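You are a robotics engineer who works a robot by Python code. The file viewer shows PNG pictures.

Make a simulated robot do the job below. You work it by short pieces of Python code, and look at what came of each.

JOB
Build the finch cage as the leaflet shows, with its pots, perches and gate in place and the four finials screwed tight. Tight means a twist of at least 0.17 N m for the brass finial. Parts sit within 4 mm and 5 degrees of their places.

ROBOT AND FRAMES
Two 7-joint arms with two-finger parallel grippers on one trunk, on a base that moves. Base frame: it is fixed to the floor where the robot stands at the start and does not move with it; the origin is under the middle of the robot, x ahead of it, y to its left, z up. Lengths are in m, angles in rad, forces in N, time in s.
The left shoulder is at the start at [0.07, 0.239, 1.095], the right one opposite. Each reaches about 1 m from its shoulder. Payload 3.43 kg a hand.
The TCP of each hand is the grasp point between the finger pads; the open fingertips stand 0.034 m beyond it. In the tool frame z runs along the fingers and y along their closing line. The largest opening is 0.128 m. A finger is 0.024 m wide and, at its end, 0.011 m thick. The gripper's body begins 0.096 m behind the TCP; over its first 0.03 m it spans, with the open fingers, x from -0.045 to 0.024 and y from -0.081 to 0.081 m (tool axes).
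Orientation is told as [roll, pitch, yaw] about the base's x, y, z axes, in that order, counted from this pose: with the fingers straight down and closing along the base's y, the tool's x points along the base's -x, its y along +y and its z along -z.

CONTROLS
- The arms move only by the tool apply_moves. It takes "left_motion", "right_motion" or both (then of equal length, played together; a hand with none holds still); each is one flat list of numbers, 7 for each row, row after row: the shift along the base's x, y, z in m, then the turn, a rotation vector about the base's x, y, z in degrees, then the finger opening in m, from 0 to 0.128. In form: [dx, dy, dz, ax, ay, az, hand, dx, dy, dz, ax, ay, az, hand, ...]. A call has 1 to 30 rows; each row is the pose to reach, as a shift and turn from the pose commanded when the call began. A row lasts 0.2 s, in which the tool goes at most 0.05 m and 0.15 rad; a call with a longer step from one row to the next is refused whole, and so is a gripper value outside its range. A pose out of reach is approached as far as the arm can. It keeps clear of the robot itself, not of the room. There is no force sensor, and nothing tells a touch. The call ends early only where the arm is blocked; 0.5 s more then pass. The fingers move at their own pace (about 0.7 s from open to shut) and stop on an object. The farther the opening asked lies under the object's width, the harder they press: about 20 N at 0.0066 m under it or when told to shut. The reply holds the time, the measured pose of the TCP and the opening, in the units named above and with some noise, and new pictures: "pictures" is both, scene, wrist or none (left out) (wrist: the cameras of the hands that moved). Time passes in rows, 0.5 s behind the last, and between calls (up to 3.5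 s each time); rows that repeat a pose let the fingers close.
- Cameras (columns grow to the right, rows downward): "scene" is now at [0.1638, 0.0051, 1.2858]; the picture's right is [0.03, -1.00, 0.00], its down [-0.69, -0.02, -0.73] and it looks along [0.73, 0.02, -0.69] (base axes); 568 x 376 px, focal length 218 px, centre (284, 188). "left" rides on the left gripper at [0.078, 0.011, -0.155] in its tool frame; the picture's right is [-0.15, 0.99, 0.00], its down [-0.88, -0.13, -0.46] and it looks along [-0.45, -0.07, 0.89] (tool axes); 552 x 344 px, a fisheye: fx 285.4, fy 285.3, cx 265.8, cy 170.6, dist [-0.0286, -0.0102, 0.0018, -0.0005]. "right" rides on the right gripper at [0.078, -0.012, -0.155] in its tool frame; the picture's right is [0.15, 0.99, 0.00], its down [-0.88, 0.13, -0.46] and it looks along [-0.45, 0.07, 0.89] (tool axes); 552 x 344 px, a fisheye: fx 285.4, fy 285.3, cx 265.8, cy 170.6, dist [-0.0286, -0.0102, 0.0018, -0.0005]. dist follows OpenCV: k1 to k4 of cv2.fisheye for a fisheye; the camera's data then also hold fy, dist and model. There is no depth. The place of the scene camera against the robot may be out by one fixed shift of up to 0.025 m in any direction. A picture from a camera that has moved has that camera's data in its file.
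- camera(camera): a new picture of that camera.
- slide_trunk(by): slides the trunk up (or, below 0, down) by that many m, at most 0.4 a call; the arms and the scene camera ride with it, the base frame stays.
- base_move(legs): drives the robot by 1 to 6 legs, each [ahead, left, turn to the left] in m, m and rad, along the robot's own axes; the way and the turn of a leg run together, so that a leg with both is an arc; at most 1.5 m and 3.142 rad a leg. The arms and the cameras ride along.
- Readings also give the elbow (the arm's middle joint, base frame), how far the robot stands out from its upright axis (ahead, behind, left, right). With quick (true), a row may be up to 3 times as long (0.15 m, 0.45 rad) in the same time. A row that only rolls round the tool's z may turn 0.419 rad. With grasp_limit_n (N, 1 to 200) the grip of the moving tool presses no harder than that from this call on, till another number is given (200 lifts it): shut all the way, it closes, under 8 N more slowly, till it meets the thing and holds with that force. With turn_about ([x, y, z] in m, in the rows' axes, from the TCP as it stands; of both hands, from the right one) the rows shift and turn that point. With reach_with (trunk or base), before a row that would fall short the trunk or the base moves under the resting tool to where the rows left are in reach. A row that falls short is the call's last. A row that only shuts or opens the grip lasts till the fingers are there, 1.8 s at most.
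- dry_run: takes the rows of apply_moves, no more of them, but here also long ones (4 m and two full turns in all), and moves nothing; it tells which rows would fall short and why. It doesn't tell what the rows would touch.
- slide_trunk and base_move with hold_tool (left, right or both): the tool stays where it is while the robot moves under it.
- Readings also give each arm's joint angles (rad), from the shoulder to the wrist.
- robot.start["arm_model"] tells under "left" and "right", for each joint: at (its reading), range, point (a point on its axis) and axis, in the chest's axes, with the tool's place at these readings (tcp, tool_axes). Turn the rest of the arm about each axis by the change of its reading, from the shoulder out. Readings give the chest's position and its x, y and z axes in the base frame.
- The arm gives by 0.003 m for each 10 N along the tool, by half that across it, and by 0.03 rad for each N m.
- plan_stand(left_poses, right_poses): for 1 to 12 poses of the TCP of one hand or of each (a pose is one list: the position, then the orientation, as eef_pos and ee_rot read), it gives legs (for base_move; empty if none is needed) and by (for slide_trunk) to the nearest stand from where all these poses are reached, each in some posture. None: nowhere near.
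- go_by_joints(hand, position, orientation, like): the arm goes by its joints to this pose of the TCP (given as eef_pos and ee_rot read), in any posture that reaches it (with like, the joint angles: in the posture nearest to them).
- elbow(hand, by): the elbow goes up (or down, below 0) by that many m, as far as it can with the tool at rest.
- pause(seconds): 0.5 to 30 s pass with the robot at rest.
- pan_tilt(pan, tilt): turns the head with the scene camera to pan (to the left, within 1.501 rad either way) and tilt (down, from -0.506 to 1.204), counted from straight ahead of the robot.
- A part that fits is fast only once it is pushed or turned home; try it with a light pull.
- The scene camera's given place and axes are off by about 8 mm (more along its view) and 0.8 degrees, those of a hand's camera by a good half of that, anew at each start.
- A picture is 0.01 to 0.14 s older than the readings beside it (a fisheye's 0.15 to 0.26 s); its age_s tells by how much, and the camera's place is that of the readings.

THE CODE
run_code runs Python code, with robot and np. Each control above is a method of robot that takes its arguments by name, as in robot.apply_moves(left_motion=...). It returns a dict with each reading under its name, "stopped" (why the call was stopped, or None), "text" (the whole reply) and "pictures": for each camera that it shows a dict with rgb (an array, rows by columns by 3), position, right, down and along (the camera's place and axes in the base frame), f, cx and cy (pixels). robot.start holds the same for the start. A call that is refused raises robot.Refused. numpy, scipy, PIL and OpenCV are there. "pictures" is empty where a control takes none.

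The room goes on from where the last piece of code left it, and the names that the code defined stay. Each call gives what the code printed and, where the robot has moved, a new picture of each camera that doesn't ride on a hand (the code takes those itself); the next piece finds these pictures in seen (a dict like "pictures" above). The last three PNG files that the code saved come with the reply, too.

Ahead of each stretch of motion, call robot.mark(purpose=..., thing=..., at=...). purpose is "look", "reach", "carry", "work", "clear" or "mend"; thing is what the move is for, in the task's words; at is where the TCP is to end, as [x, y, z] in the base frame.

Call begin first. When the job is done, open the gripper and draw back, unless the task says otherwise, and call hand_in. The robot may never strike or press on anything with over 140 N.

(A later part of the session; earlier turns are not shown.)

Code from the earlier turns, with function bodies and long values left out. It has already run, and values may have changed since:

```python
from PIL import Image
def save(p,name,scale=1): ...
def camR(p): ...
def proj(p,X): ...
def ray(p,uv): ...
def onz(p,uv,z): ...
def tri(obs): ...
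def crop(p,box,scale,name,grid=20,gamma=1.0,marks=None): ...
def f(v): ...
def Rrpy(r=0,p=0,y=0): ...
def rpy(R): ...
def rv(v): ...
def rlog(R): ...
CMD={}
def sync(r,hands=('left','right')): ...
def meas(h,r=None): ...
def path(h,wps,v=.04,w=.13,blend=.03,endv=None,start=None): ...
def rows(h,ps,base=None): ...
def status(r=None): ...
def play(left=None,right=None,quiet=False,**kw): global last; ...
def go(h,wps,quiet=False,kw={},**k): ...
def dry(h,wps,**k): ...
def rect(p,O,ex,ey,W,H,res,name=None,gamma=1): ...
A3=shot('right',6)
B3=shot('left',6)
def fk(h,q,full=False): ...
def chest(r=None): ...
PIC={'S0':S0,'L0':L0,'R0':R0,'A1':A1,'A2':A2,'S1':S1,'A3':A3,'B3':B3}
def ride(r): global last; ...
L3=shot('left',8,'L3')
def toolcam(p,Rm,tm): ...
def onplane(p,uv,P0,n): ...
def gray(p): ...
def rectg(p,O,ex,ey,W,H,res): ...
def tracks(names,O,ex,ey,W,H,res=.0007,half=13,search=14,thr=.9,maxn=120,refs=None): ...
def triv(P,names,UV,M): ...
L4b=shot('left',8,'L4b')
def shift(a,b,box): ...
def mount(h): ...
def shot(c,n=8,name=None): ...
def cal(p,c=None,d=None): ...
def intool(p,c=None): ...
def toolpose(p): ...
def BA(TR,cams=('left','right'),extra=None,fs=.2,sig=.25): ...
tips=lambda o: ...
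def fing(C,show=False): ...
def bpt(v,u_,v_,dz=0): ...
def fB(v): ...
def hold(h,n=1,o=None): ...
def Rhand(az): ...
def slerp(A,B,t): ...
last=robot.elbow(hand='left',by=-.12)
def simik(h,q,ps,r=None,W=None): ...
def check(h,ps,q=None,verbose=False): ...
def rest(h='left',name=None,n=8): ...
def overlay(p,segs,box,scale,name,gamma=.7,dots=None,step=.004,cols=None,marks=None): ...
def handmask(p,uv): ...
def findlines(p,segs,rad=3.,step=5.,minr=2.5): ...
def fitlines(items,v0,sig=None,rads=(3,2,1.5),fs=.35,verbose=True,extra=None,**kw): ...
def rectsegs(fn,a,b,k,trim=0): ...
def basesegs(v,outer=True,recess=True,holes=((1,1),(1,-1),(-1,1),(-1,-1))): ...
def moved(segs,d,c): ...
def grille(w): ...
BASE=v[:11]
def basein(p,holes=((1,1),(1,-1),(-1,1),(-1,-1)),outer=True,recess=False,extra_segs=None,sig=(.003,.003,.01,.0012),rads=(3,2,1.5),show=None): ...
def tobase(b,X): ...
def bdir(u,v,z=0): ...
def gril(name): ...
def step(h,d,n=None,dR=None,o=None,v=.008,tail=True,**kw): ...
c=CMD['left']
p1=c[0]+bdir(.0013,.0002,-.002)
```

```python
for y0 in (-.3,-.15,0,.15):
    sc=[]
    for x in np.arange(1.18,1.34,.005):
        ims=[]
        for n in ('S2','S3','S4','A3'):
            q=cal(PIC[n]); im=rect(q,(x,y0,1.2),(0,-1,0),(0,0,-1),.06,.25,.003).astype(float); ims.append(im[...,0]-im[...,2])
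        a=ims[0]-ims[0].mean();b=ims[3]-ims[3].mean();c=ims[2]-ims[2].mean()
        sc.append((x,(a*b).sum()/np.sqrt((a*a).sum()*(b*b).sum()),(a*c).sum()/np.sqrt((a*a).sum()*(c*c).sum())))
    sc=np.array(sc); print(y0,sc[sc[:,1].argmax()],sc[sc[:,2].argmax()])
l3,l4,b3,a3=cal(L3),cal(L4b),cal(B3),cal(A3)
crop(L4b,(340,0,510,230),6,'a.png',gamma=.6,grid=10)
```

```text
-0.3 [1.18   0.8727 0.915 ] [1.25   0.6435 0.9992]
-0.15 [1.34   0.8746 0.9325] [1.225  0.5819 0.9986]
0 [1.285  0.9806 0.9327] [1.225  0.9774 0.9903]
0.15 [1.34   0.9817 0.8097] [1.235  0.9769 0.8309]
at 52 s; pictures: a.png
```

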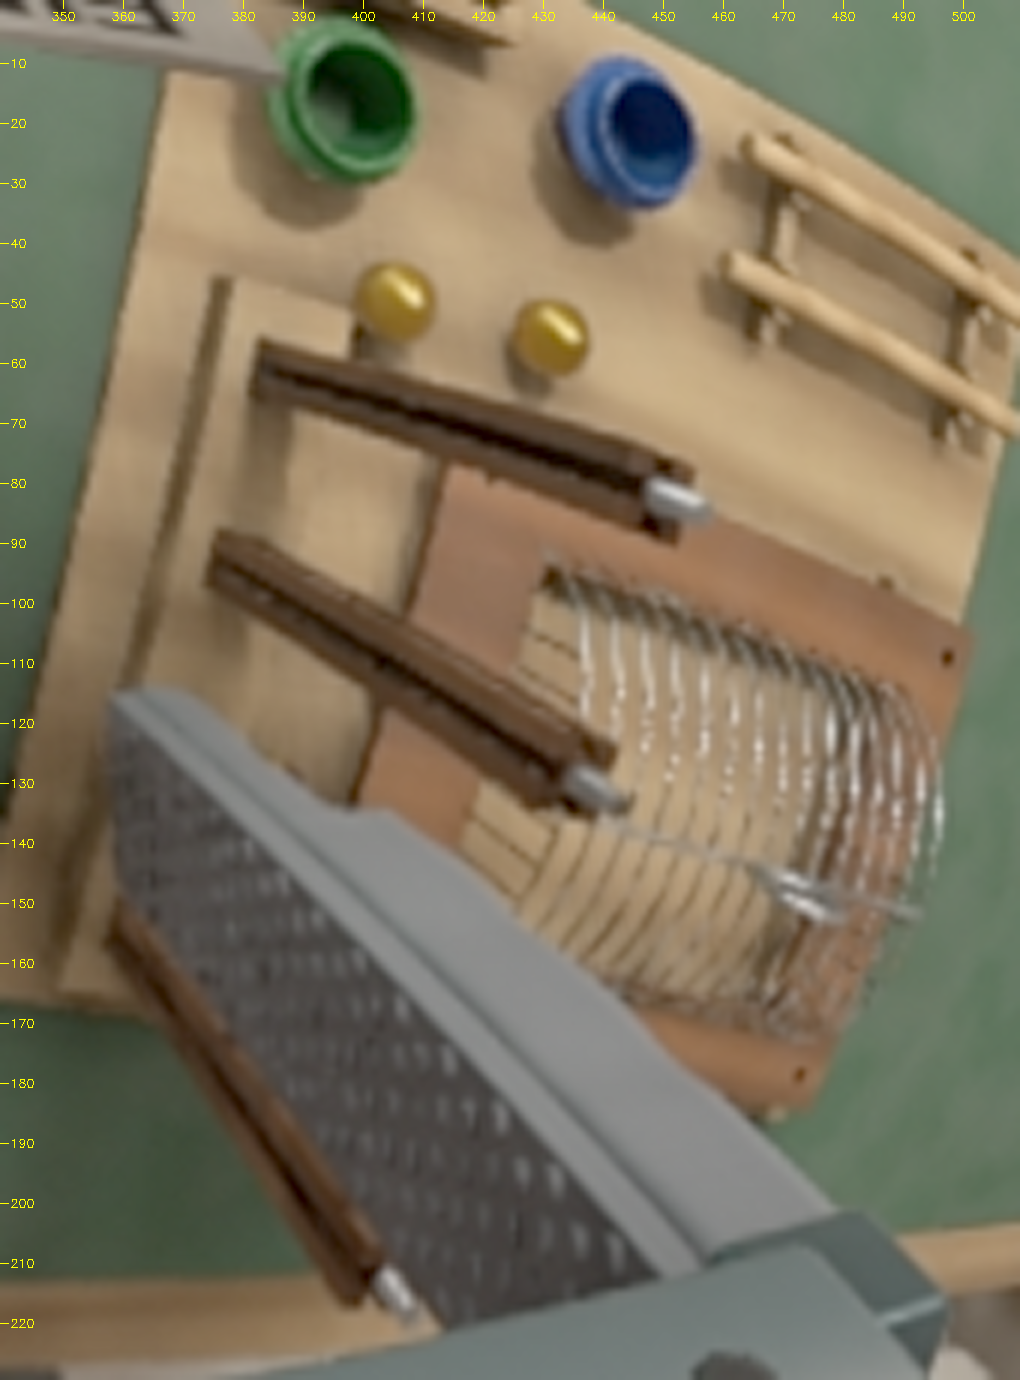

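```python
st=[[(l3,(510.5,39)),(l4,(457.5,83.7)),(b3,(234.2,210.5)),(a3,(405.5,87))],[(l3,(506.7,83)),(l4,(444.3,133)),(b3,(236.2,232)),(a3,(387,102))],[(l3,(500.5,126.5)),(b3,(238.3,250)),(a3,(371,116))],[(l3,(490.3,168)),(l4,(408.3,218.3)),(a3,(357.5,128.3))]]
for s in st: print(tri(s))
print('block',tri([(l3,(422.7,16)),(l4,(378.5,46))]), tri([(l3,(440,21)),(l4,(398.3,52))]))
print('foot',tri([(l3,(427.7,24.5)),(l4,(382.7,56))]))
print('roof holes',tri([(l3,(462,41.7)),(b3,(270,170))]),tri([(l3,(526,62.7)),(l4,(497.3,109)),(b3,(353.5,169))]),tri([(l3,(516,131.7)),(l4,(472.8,178.7)),(b3,(346.3,219.5))]),tri([(l3,(452.5,126.7)),(b3,(270.3,222.7))]))
```

```text
(array([0.8244, 0.3056, 0.9782]), [array([-0. , -0.6]), array([0.1, 0.2]), array([0.2, 0.5]), array([-0.1, -0.4])])
(array([0.884 , 0.2973, 0.977 ]), [array([ 0.2, -0.5]), array([-1.3, -0.6]), array([0.2, 0.7]), array([ 0.4, -0. ])])
(array([0.9426, 0.2891, 0.9758]), [array([-0.9, -1.3]), array([-0. ,  1.6]), array([ 0.8, -0.7])])
(array([1.0035, 0.2806, 0.977 ]), [array([-0.4, -0.6]), array([0.4, 0.6]), array([-0. ,  0.1])])
block (array([0.7992, 0.2868, 0.7693]), [array([-0.1, -0.4]), array([0.1, 0.4])]) (array([0.8053, 0.3276, 0.7681]), [array([-0.3, -0.9]), array([0.1, 1. ])])
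foot (array([0.8156, 0.2958, 0.7701]), [array([-0.1, -0.2]), array([0. , 0.2])])
roof holes (array([0.8453, 0.3824, 0.7682]), [array([-0.1, -0.1]), array([0.1, 0.1])]) (array([0.8768, 0.6178, 0.7705]), [array([-0. , -0.1]), array([0., 0.]), array([0., 0.])]) (array([1.0563, 0.5967, 0.767 ]), [array([-0.1, -0.1]), array([-0., -0.]), array([0.1, 0.1])]) (array([1.0243, 0.3576, 0.7684]), [array([0., 0.]), array([-0., -0.])])
at 52 s; pictures: none, as the robot has not moved
```

```python
def path(h,wps,v=.04,w=.13,blend=.03,start=None,tail=True):
    P=[start or CMD[h]]
    for q in wps:
        q=list(q)+[None]*(3-len(q)); l=P[-1]
        P.append([l[0] if q[0] is None else np.array(q[0],float), l[1] if q[1] is None else q[1], l[2] if q[2] is None else q[2]])
    L=[max(np.linalg.norm(b[0]-a[0])/v,np.linalg.norm(rlog(b[1]@a[1].T))/w,1e-3) for a,b in zip(P,P[1:])]
    cum=np.r_[0,np.cumsum(L)]; T=cum[-1]
    def at(s):
        s=min(max(s,0),T); i=min(np.searchsorted(cum,s,'right')-1,len(L)-1); t=(s-cum[i])/L[i]; a,b=P[i],P[i+1]
        return a[0]+(b[0]-a[0])*t, rv(rlog(b[1]@a[1].T)*t)@a[1], a[2]+(b[2]-a[2])*t
    if T>2.0:
        end=[.55,.2,.02] if tail else [.5]
        sp=np.r_[.55,np.ones(max(int(np.ceil(T-.55-sum(end))),0)),end]
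    else:
        sp=np.r_[np.ones(max(int(np.ceil(T-1e-6)),1)),[.04] if tail else []]
    ss=np.cumsum(sp)/sp.sum()*T
    out=[]
    for s in ss:
        p,R,o=at(s); hw=min(blend/v,s,T-s)
        if hw>1e-6: p=np.mean([at(s+k*hw)[0] for k in np.linspace(-1,1,9)],0)
        out.append([p,R,o])
    return out
def Ry(deg): return Rrpy(0,0,np.radians(deg))
POSTS=np.array([(0.8244,0.3056),(0.884,0.2973),(0.9436,0.289),(1.0033,0.2807)]); YP=82.07
c=CMD['left']; p0=c[0]+[0,0,.004]
ps=[[p0,c[1],.012],[p0,c[1],.022]]+path('left',[((1.007,0.0,.89),None,.03),((1.004,.17,1.02),Ry(90),.04),((*POSTS[3],1.025),Ry(YP),.04)],start=[p0,c[1],.022])
check('left',ps)
robot.mark(purpose='clear',thing='floor grille',at=[1.007,0,.89])
play(left=ps[:5],quiet=True) if False else None
robot.mark(purpose='reach',thing='post',at=[*map(float,POSTS[3]),1.025])
play(left=ps)
P1=rest('left','P1'); save(P1,'a.png',2.6)
```

```text
check left: rows 15 shelf gap elbow 0.160 fore 0.110 leaflet gap 0.087 elbow z 1.148..1.229 miss 0.0000 joint margin [1.51 0.87 1.05 0.76 1.12 0.33 1.81] end q [ 1.46  1.7  -1.36  1.59 -1.55  1.68 -1.19] elbow [0.694 0.417 1.229]
left pos [1.0037 0.2813 1.0244] rpy [-0.004  0.011  1.432] open 0.0405 | err mm [ 0.4  0.6 -0.6] deg [-0.7 -0.1 -0. ]
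   q [1.407, 1.703, -1.316, 1.59, -1.539, 1.655, -1.196] elbow [0.6942, 0.4211, 1.2318]
right pos [ 0.4316 -0.6172  1.0488] rpy [-1.568 -0.003  2.268] open 0.0593 | err mm [ 1.6  2.8 -1.2] deg [ 0.   0.2 -0.1]
   q [0.293, 1.574, -0.799, 2.009, 0.155, 0.92, -0.585] elbow [-0.0426, -0.6963, 1.2079]
t 55.2 chest [0.2673, -0.0966, 1.2184] base [0.2664, -0.0969, -0.623] stopped None
rest left [1.0027 0.2807 1.026 ] err mm [-0.6 -0.   1. ] deg [-0.56 -0.08  0.02]
at 55 s; pictures: scene, a.png
```

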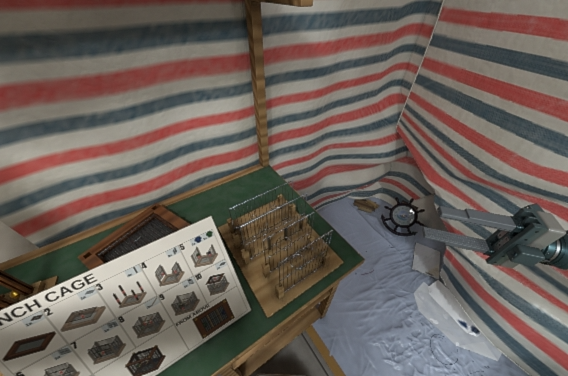

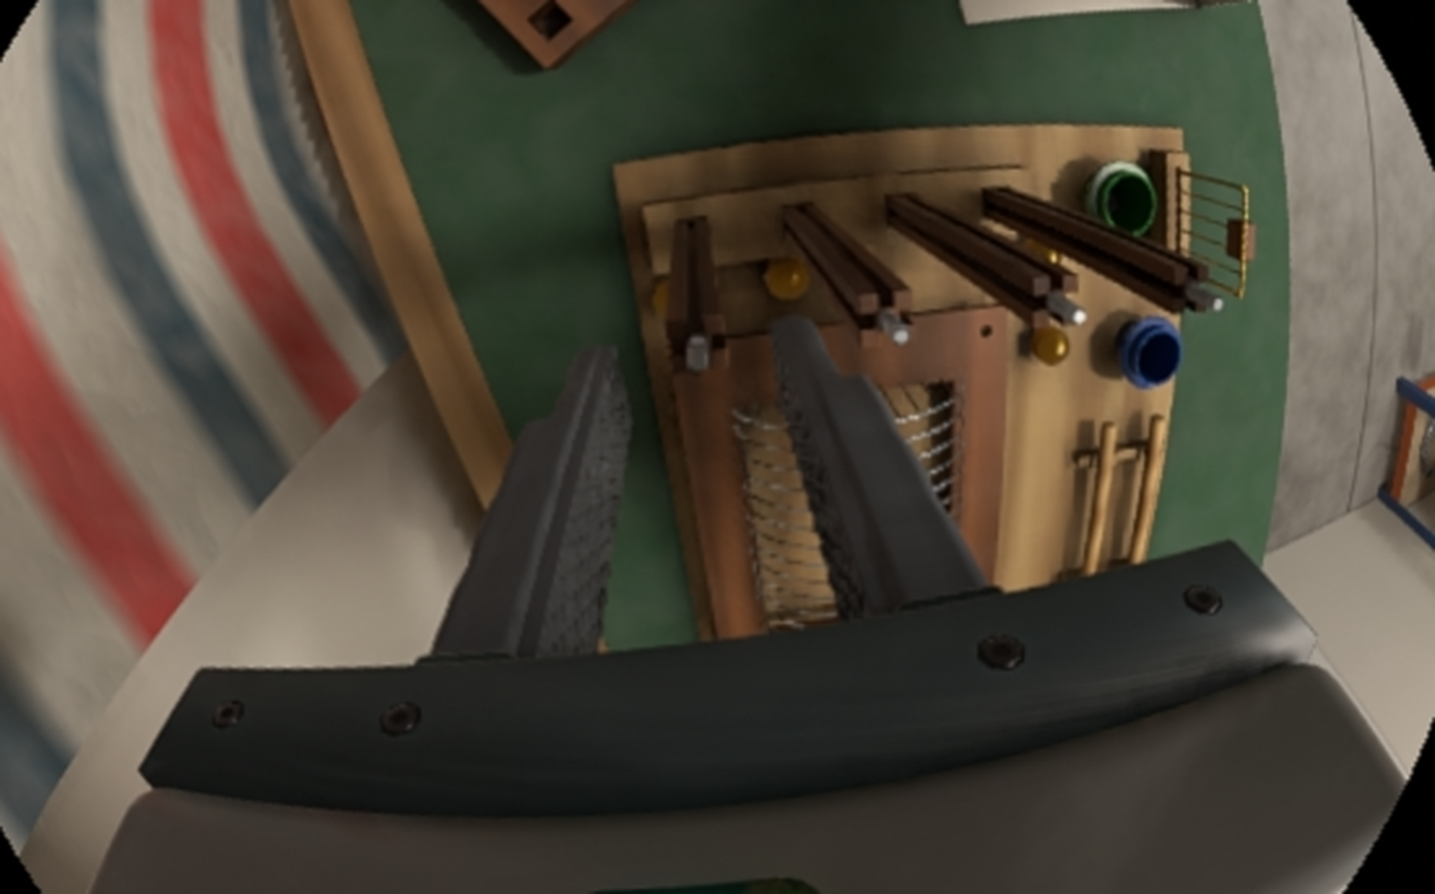

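```python
def postsegs(top,R,w=.016,L=.19,cam=None,g=.0055,faces=True):
    """top: centre of the wood's top; R columns: two face normals and the axis pointing down"""
    f=lambda a,b,z:top+R@[a,b,z]; S=[]; h=w/2
    c=R.T@(cam-top)
    vis={(1,0):c[0]>h,(-1,0):c[0]<-h,(0,1):c[1]>h,(0,-1):c[1]<-h}
    for sx in(-1,1):
        for sy in (-1,1):
            if vis[(sx,0)]!=vis[(0,sy)]: S.append((f(sx*h,sy*h,.003),f(sx*h,sy*h,L),'e'))
    if faces:
        for (nx,ny),ok in vis.items():
            if ok and abs(c[0] if nx else c[1])>.4*abs(c[1] if nx else c[0]):
                for s in (-1,1): S.append((f(nx*h+s*g/2*abs(ny),ny*h+s*g/2*abs(nx),.003),f(nx*h+s*g/2*abs(ny),ny*h+s*g/2*abs(nx),L),'e'))
    return S
def topsegs(top,R,w=.016): return rectsegs(lambda a,b:top+R@[a,b,0],w,w,'e')
q=cal(P1); S=[]
for xy in POSTS:
    t=np.r_[xy,.962]; S+=postsegs(t,Ry(YP),L=.193,cam=q['position'])+topsegs(t,Ry(YP))
overlay(q,S,(235,65,385,155),10,'a.png',gamma=.5,step=.002,marks=proj(q,np.c_[POSTS,[.977]*4]))
crop(P1,(235,65,385,155),10,'b.png',gamma=.5,grid=10)
```

```text
at 55 s; pictures: a.png, b.png
```

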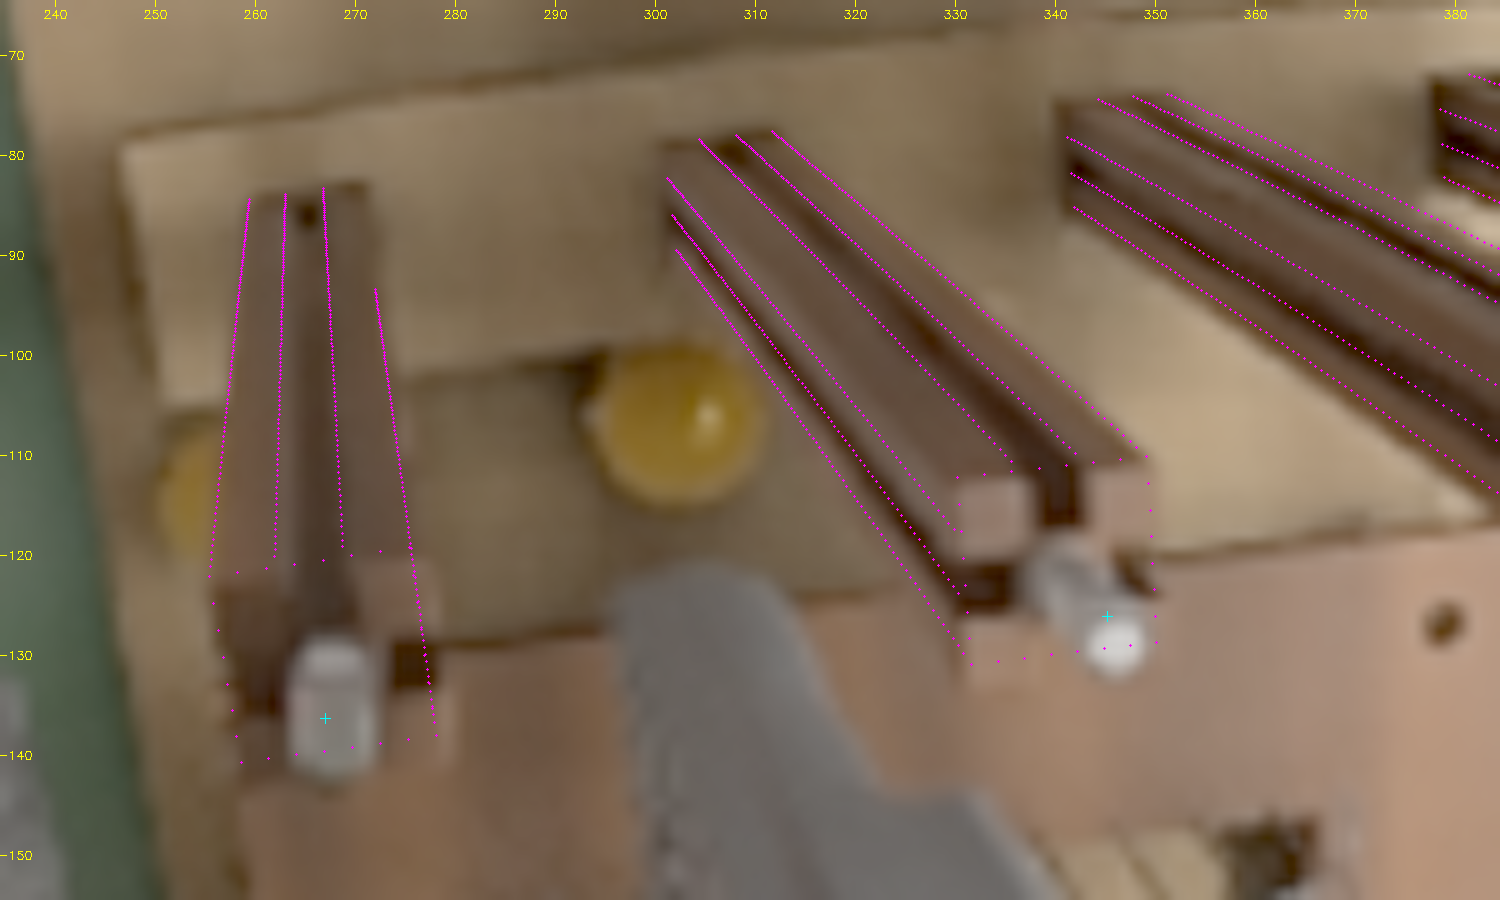

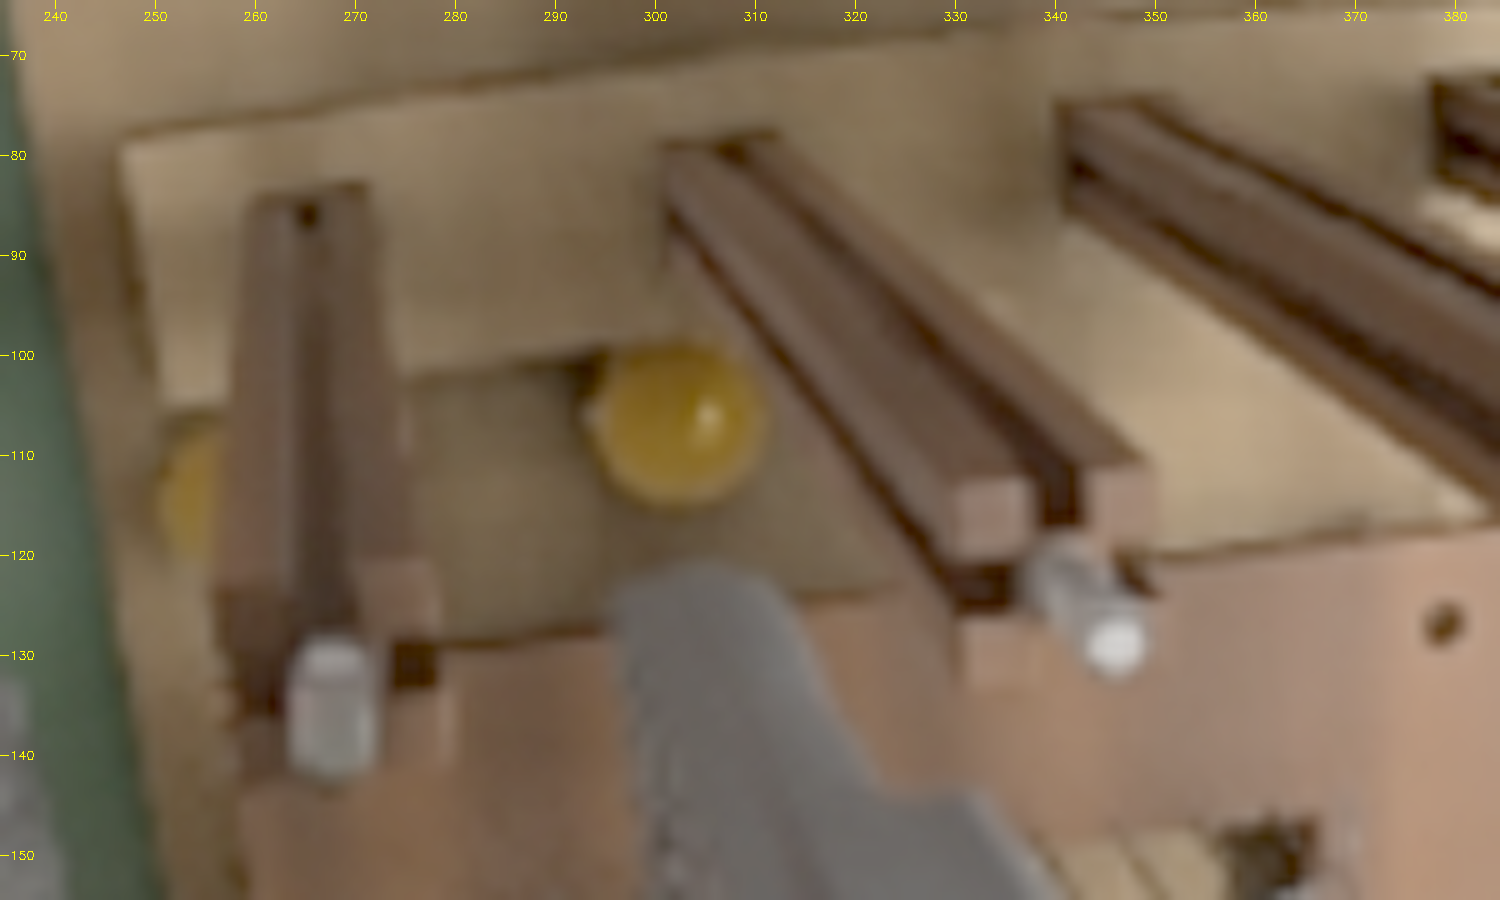

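```python
def postR(yaw,tx=0,ty=0): return rv([tx,ty,0])@Ry(yaw)
def rackposts(v,cam,idx=range(4),tops=True):
    S=[]
    for i in idx:
        w=v[3+4*i:7+4*i]; t=np.r_[w[:2],v[2]]; R=postR(YP,w[2],w[3])
        S+=postsegs(t,R,w=v[0],L=.185,cam=np.r_[cam[:2]+POSTS[i]*0,cam[2]]+t-np.r_[POSTS[i],.962],g=v[1])+(topsegs(t,R,v[0]) if tops else [])
    return S
nm=['P1','L3','L4b']
items=[(cal(PIC[n]),(lambda v,k=k,c=cal(PIC[n])['position']:moved(rackposts(v,c),v[19+6*k:25+6*k],c))) for k,n in enumerate(nm)]
v0=np.r_[.017,.0045,.962,np.c_[POSTS+[0,.001],np.zeros((4,2))].ravel(),np.zeros(18)]
v,sd,dots=fitlines(items,v0,np.r_[.002,.001,.003,[.002,.002,.01,.01]*4,np.tile([.0006]*3+[.0012]*3,3)],rads=(2,1.5,1.2))
print(v[:3],sd[:3]*1000);print(v[3:19].reshape(4,4),v[19:].reshape(-1,6)*1000)
PV=v
overlay(items[0][0],items[0][1](v),(235,65,485,155),6,'a.png',gamma=.5,step=.003,dots=dots[0])
overlay(items[1][0],items[1][1](v),(410,10,530,180),7,'b.png',gamma=.5,step=.003,dots=dots[1])
```

```text
n [240, 233, 124] med [0.22, 0.15, 0.15]
[0.0173 0.0044 0.9613] [0.0808 0.0944 0.814 ]
[[ 0.8254  0.3058  0.0012  0.0045]
 [ 0.8849  0.2978  0.0018  0.0036]
 [ 0.9443  0.2896  0.0015  0.0026]
 [ 1.0037  0.2814  0.0149 -0.0023]] [[-0.5902  0.732   0.5656  0.5683  0.1937  0.1001]
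 [ 0.4168 -0.4952 -0.0281 -0.5553 -0.0599 -0.9778]
 [ 0.4494 -0.4151 -0.5646 -0.439  -0.1106 -0.5352]]
at 55 s; pictures: a.png, b.png
```

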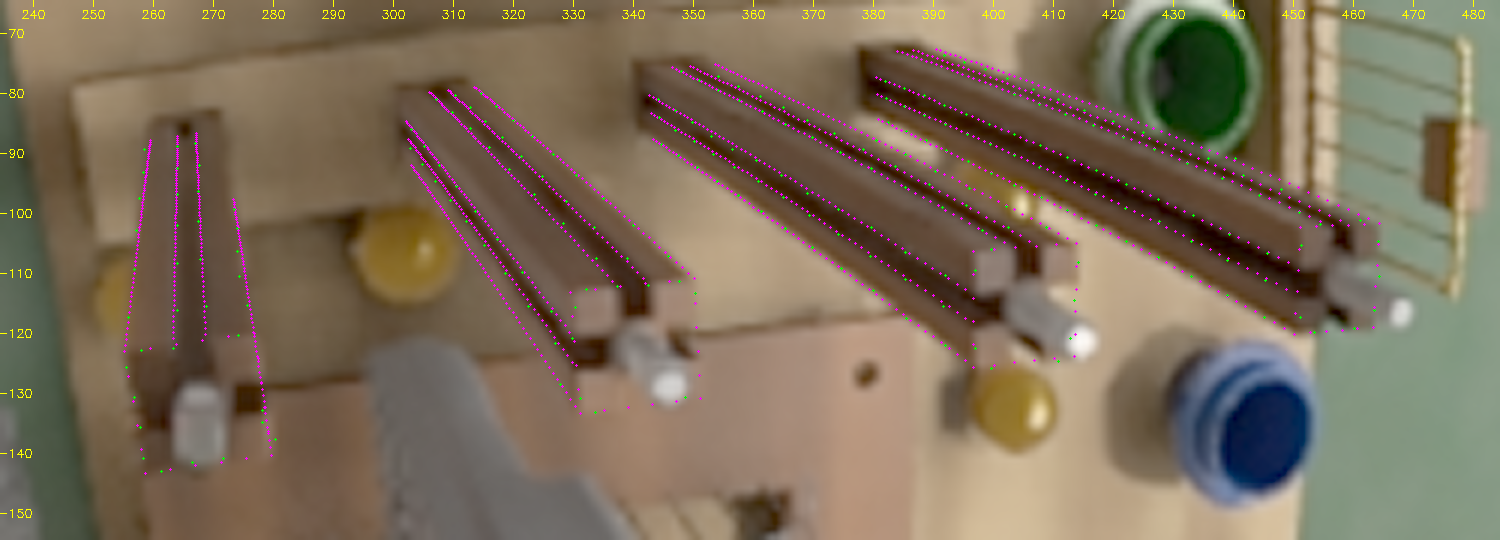

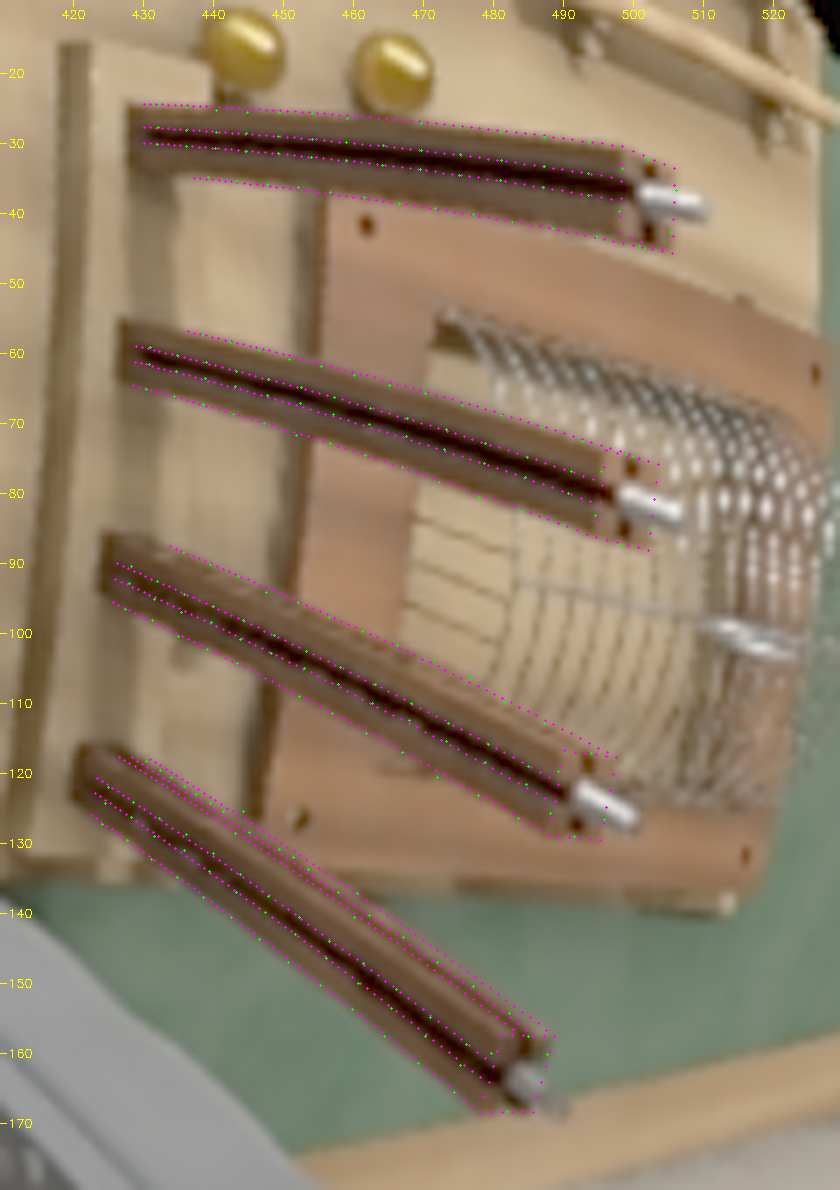

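```python
POSTS=np.array([(0.8254,0.3058),(0.8849,0.2978),(0.9443,0.2896),(1.0037,0.2814)])
robot.mark(purpose='reach',thing='post',at=[1.004,.2814,.957])
Rg=rv([.005,0,0])@Ry(YP)
go('left',[((1.0042,.2812,.957),Rg,.03)],v=.022,quiet=True)
P2=rest('left','P2'); crop(P2,(215,65,325,215),7,'a.png',gamma=.5,grid=10,marks=proj(intool(P2),[(0,0,-.02),(0,0,-.004)]))
```

```text
rest left [1.0047 0.2835 0.9582] err mm [0.5 2.3 1.2] deg [-0.45 -0.06 -0.07]
at 57 s; pictures: scene, a.png
```

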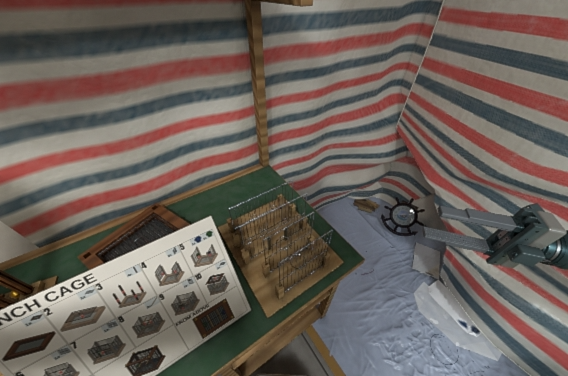

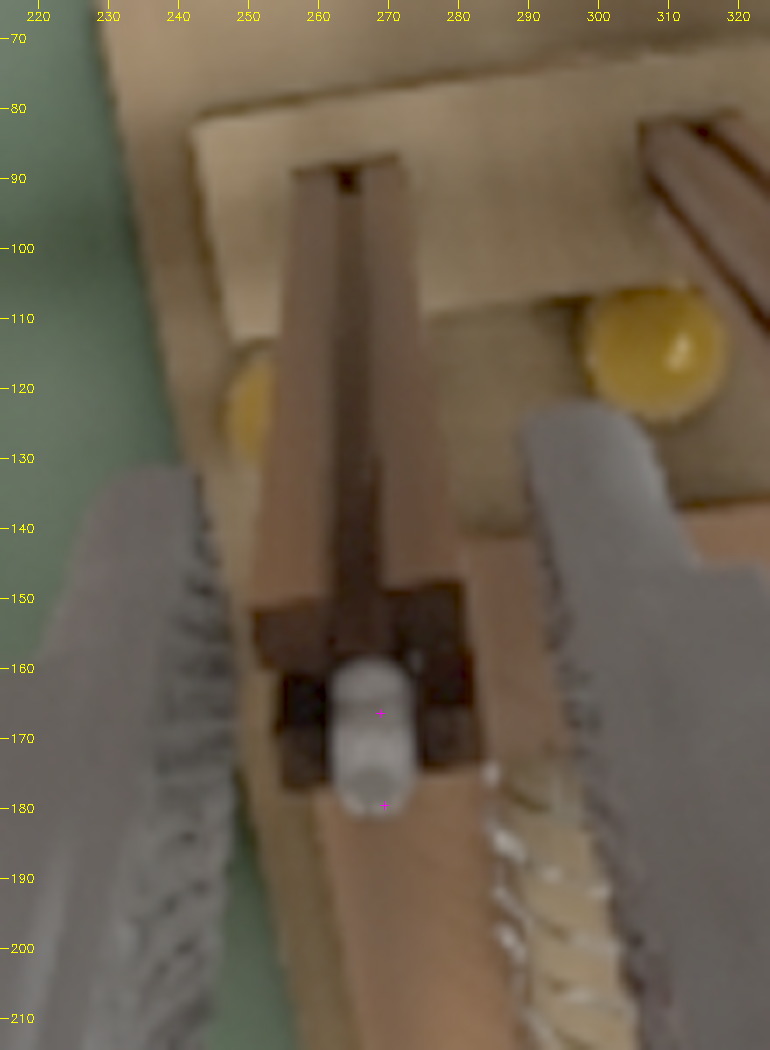

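```python
c=CMD['left']; t=c[0]+[.0006,-.001,0]
play(left=[[t,c[1],.02],[t,c[1],0.],[t,c[1],0.],[t,c[1],0.]],quiet=True); print(last['left_opening'])
P3=rest('left','P3')
robot.mark(purpose='carry',thing='post',at=[1.004,.281,1.01])
go('left',[(t+[0,0,.055],)],v=.02)
P4=rest('left','P4'); 
im=[overlay(p,[],(225,65,315,215),8,None,gamma=.5) for p in (P3,P4)]; Image.fromarray(np.hstack(im)).save('a.png')
```

```text
0.0177
rest left [1.0049 0.2819 0.957 ] err mm [0.1 1.7 0. ] deg [-0.3   0.04 -0.08]
left pos [1.0058 0.2811 1.0129] rpy [0.    0.003 1.43 ] open 0.0177 | err mm [1.  0.9 0.9] deg [-0.5  0.  -0.1]
   q [1.396, 1.7, -1.339, 1.587, -1.545, 1.627, -1.197] elbow [0.696, 0.419, 1.2259]
right pos [ 0.4316 -0.6172  1.0488] rpy [-1.568 -0.003  2.268] open 0.0593 | err mm [ 1.6  2.8 -1.2] deg [ 0.   0.2 -0.1]
   q [0.295, 1.576, -0.799, 2.009, 0.155, 0.92, -0.585] elbow [-0.0426, -0.6963, 1.2079]
t 59.5 chest [0.2678, -0.0967, 1.2169] base [0.2664, -0.0969, -0.623] stopped None
rest left [1.0062 0.2816 1.012 ] err mm [ 1.4  1.4 -0. ] deg [-0.47  0.07 -0.11]
at 59 s; pictures: scene, a.png
```

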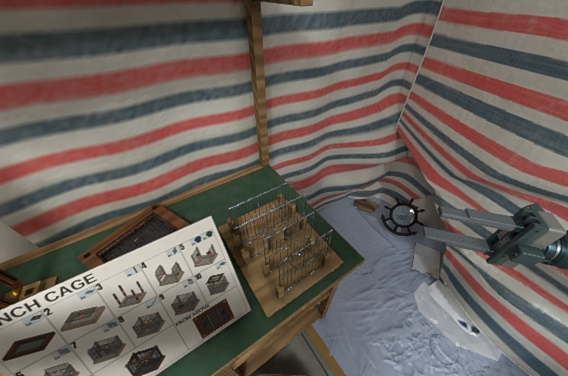

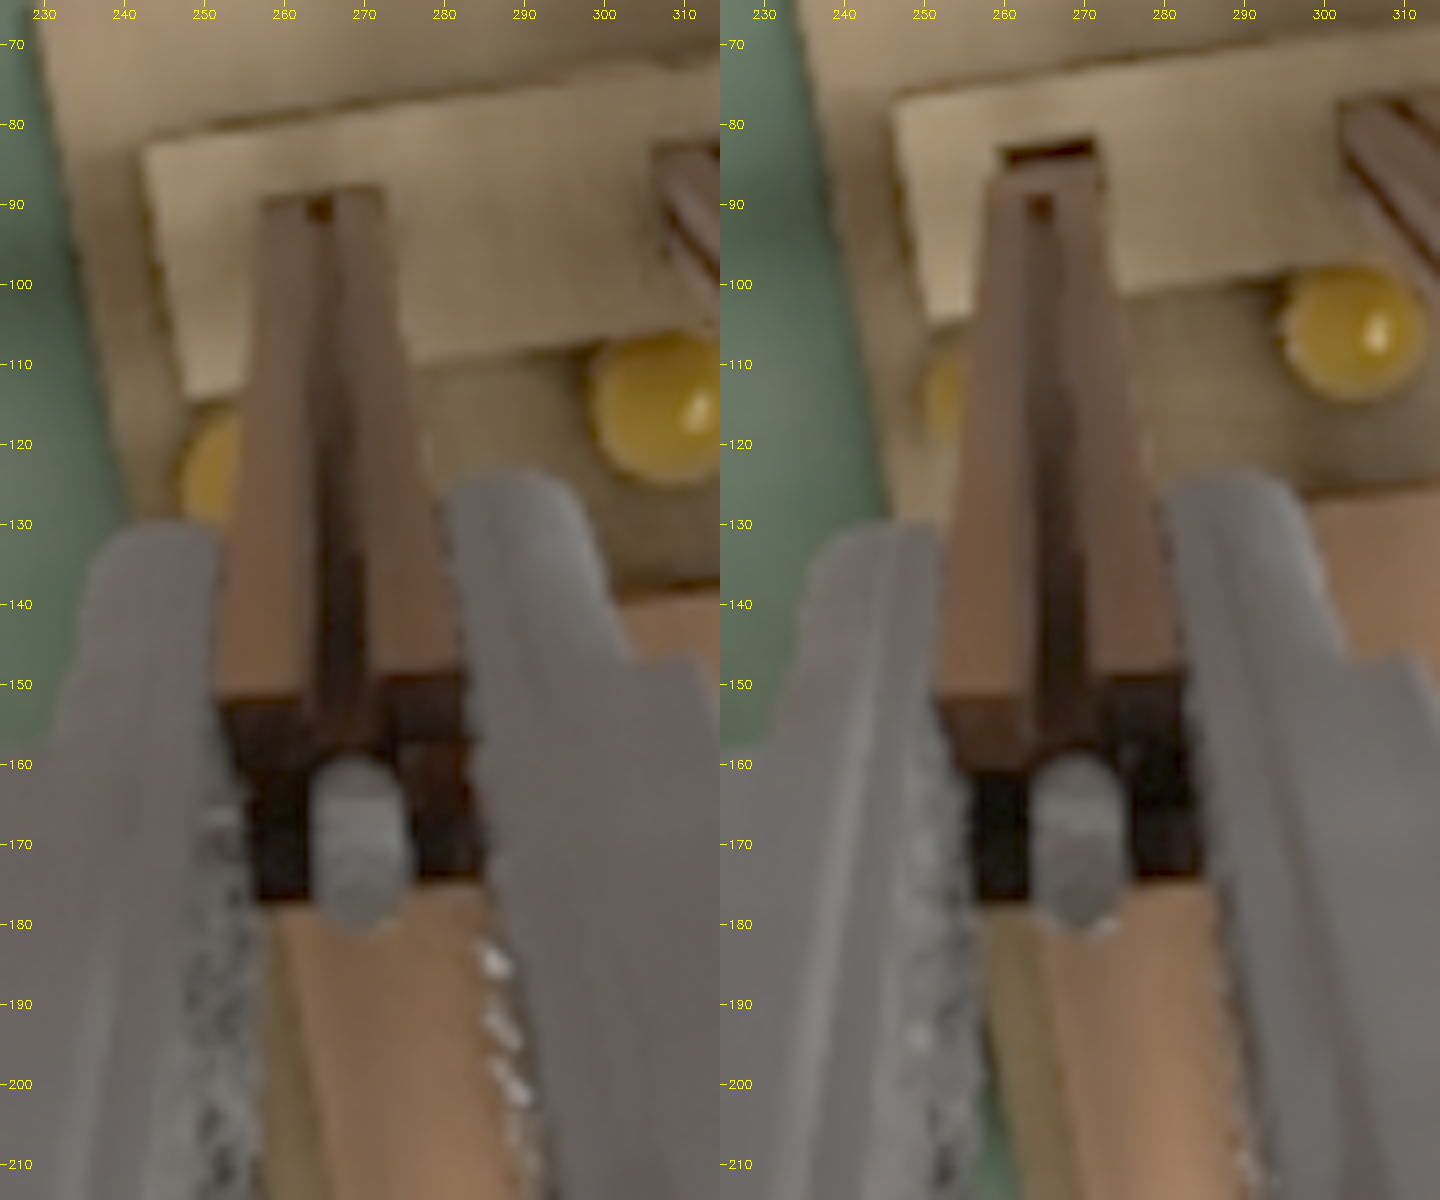

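```python
def sweep(n1,n2,y0,z0,h=.1):
    sc=[]
    for x in np.arange(1.19,1.33,.003):
        ims=[]
        for n in (n1,n2):
            q=cal(PIC[n]); im=rect(q,(x,y0+.02,z0+h/2),(0,-1,0),(0,0,-1),.04,h,.002).astype(float); ims.append((im[...,0]-im[...,2])/(im.sum(2)+10))
        a=ims[0]-ims[0].mean();b=ims[1]-ims[1].mean()
        sc.append((x,(a*b).sum()/np.sqrt((a*a).sum()*(b*b).sum()+1e-12)))
    sc=np.array(sc); return np.round(sc[sc[:,1].argmax()],3)
for y in (-.1,-.05,0,.05): print(y,sweep('L9','A3',y,.84),sweep('L9','S4',y,.84),sweep('L9','L12',y,.82,.07),sweep('S0','S1',y,1.15,.15),sweep('S2','A3',y,1.0,.15),sweep('S4','S0',y,1.1,.2))
for y in (-.35,-.3,-.25): print(y,sweep('A6','S2',y,.95,.15),sweep('A4','S2',y,.9,.1))
for y in (.15,.2,.25): print(y,sweep('P1','A3',y,.95,.15))
q=cal(PIC['L12']); c=bpt(BASE,.09,-.12)
im=rect(q,c+bdir(-.02,.02),bdir(1,0),bdir(0,-1),.04,.04,.00005,'a.png',gamma=.6)
```

```text
-0.1 [1.268 0.467] [1.25  0.456] [1.196 0.63 ] [1.256 0.868] [1.19  0.995] [1.22  0.999]
-0.05 [1.217 0.986] [1.208 0.979] [1.232 0.471] [1.247 0.919] [1.19  0.995] [1.226 0.999]
0 [1.223 0.965] [1.226 0.921] [1.238 0.499] [1.241 0.962] [1.19  0.994] [1.235 0.999]
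0.05 [1.229 0.964] [1.223 0.931] [1.19  0.732] [1.247 0.962] [1.19  0.994] [1.241 0.999]
-0.35 [1.262 0.994] [1.241 0.991]
-0.3 [1.262 0.996] [1.247 0.986]
-0.25 [1.25  0.974] [1.238 0.977]
0.15 [1.226 0.229]
0.2 [1.226 0.918]
0.25 [1.232 0.997]
at 59 s; pictures: a.png
```

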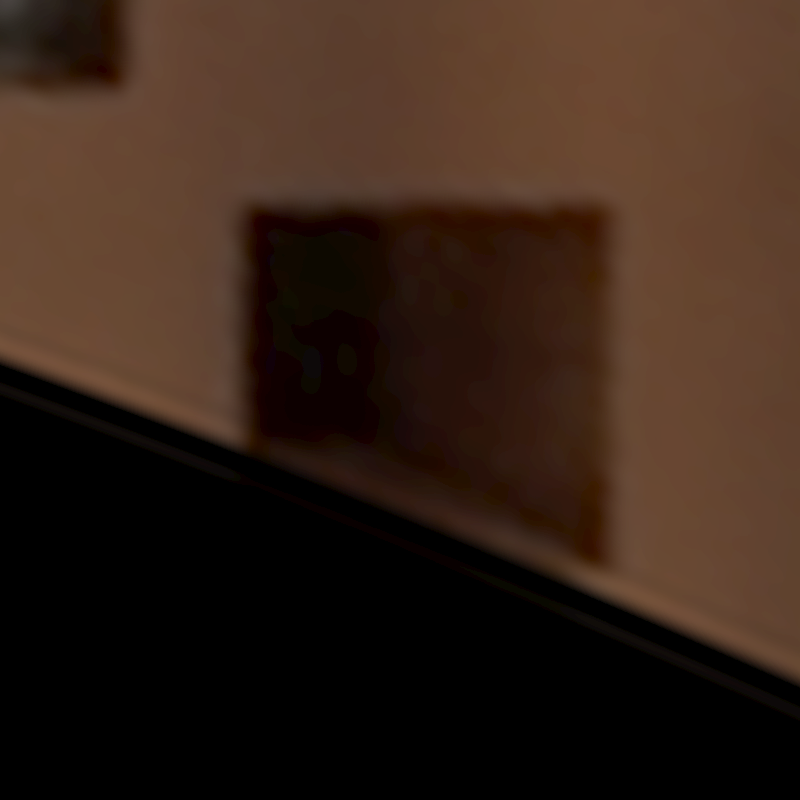

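```python
BASE[10]=.0182; BASE[4]=.18; BASE[5]=.24
def hole(su,sv,b=None,dz=0): b=BASE if b is None else b; return bpt(b,su*.09,sv*.12,dz)
YB=np.degrees(BASE[2]); LP=.214
H=hole(1,-1); print(H)
tz=H[2]+LP-.004+.025
ps=path('left',[((1.02,.20,1.03),Ry(70)),((H[0]-.01,H[1]+.03,1.025),Ry(YB+3)),((H[0],H[1],tz),Ry(YB))],v=.035)
check('left',ps)
robot.mark(purpose='carry',thing='post',at=[float(H[0]),float(H[1]),float(tz)])
play(left=ps)
P5=rest('left','P5'); save(P5,'a.png',2.6)
overlay(cal(P5),basesegs(BASE),(200,30,340,190),8,'b.png',gamma=.5,step=.002)
```

```text
[ 1.1368 -0.0814  0.7733]
check left: rows 14 shelf gap elbow 0.137 fore 0.106 leaflet gap 0.133 elbow z 1.204..1.227 miss 0.0000 joint margin [1.47 0.9  1.24 0.89 1.16 0.25 1.09] end q [ 1.49  0.88 -1.33  1.09 -1.7   1.72 -1.91] elbow [0.882 0.139 1.204]
left pos [ 1.1361 -0.079   1.0094] rpy [-0.003  0.005  0.413] open 0.0177 | err mm [-0.7  2.4  1.1] deg [-0.3  0.2 -0. ]
   q [1.518, 0.906, -1.379, 1.112, -1.66, 1.688, -1.909] elbow [0.8814, 0.1442, 1.2104]
right pos [ 0.4316 -0.6176  1.0479] rpy [-1.568 -0.003  2.268] open 0.0593 | err mm [ 1.6  2.4 -2.1] deg [ 0.   0.2 -0.1]
   q [0.288, 1.578, -0.796, 2.012, 0.159, 0.92, -0.59] elbow [-0.0444, -0.699, 1.2052]
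t 62.5 chest [0.269, -0.0992, 1.2182] base [0.2664, -0.0969, -0.623] stopped None
rest left [ 1.1369 -0.0801  1.0085] err mm [0.2 1.2 0.2] deg [-0.17  0.24  0.  ]
at 63 s; pictures: scene, a.png, b.png
```

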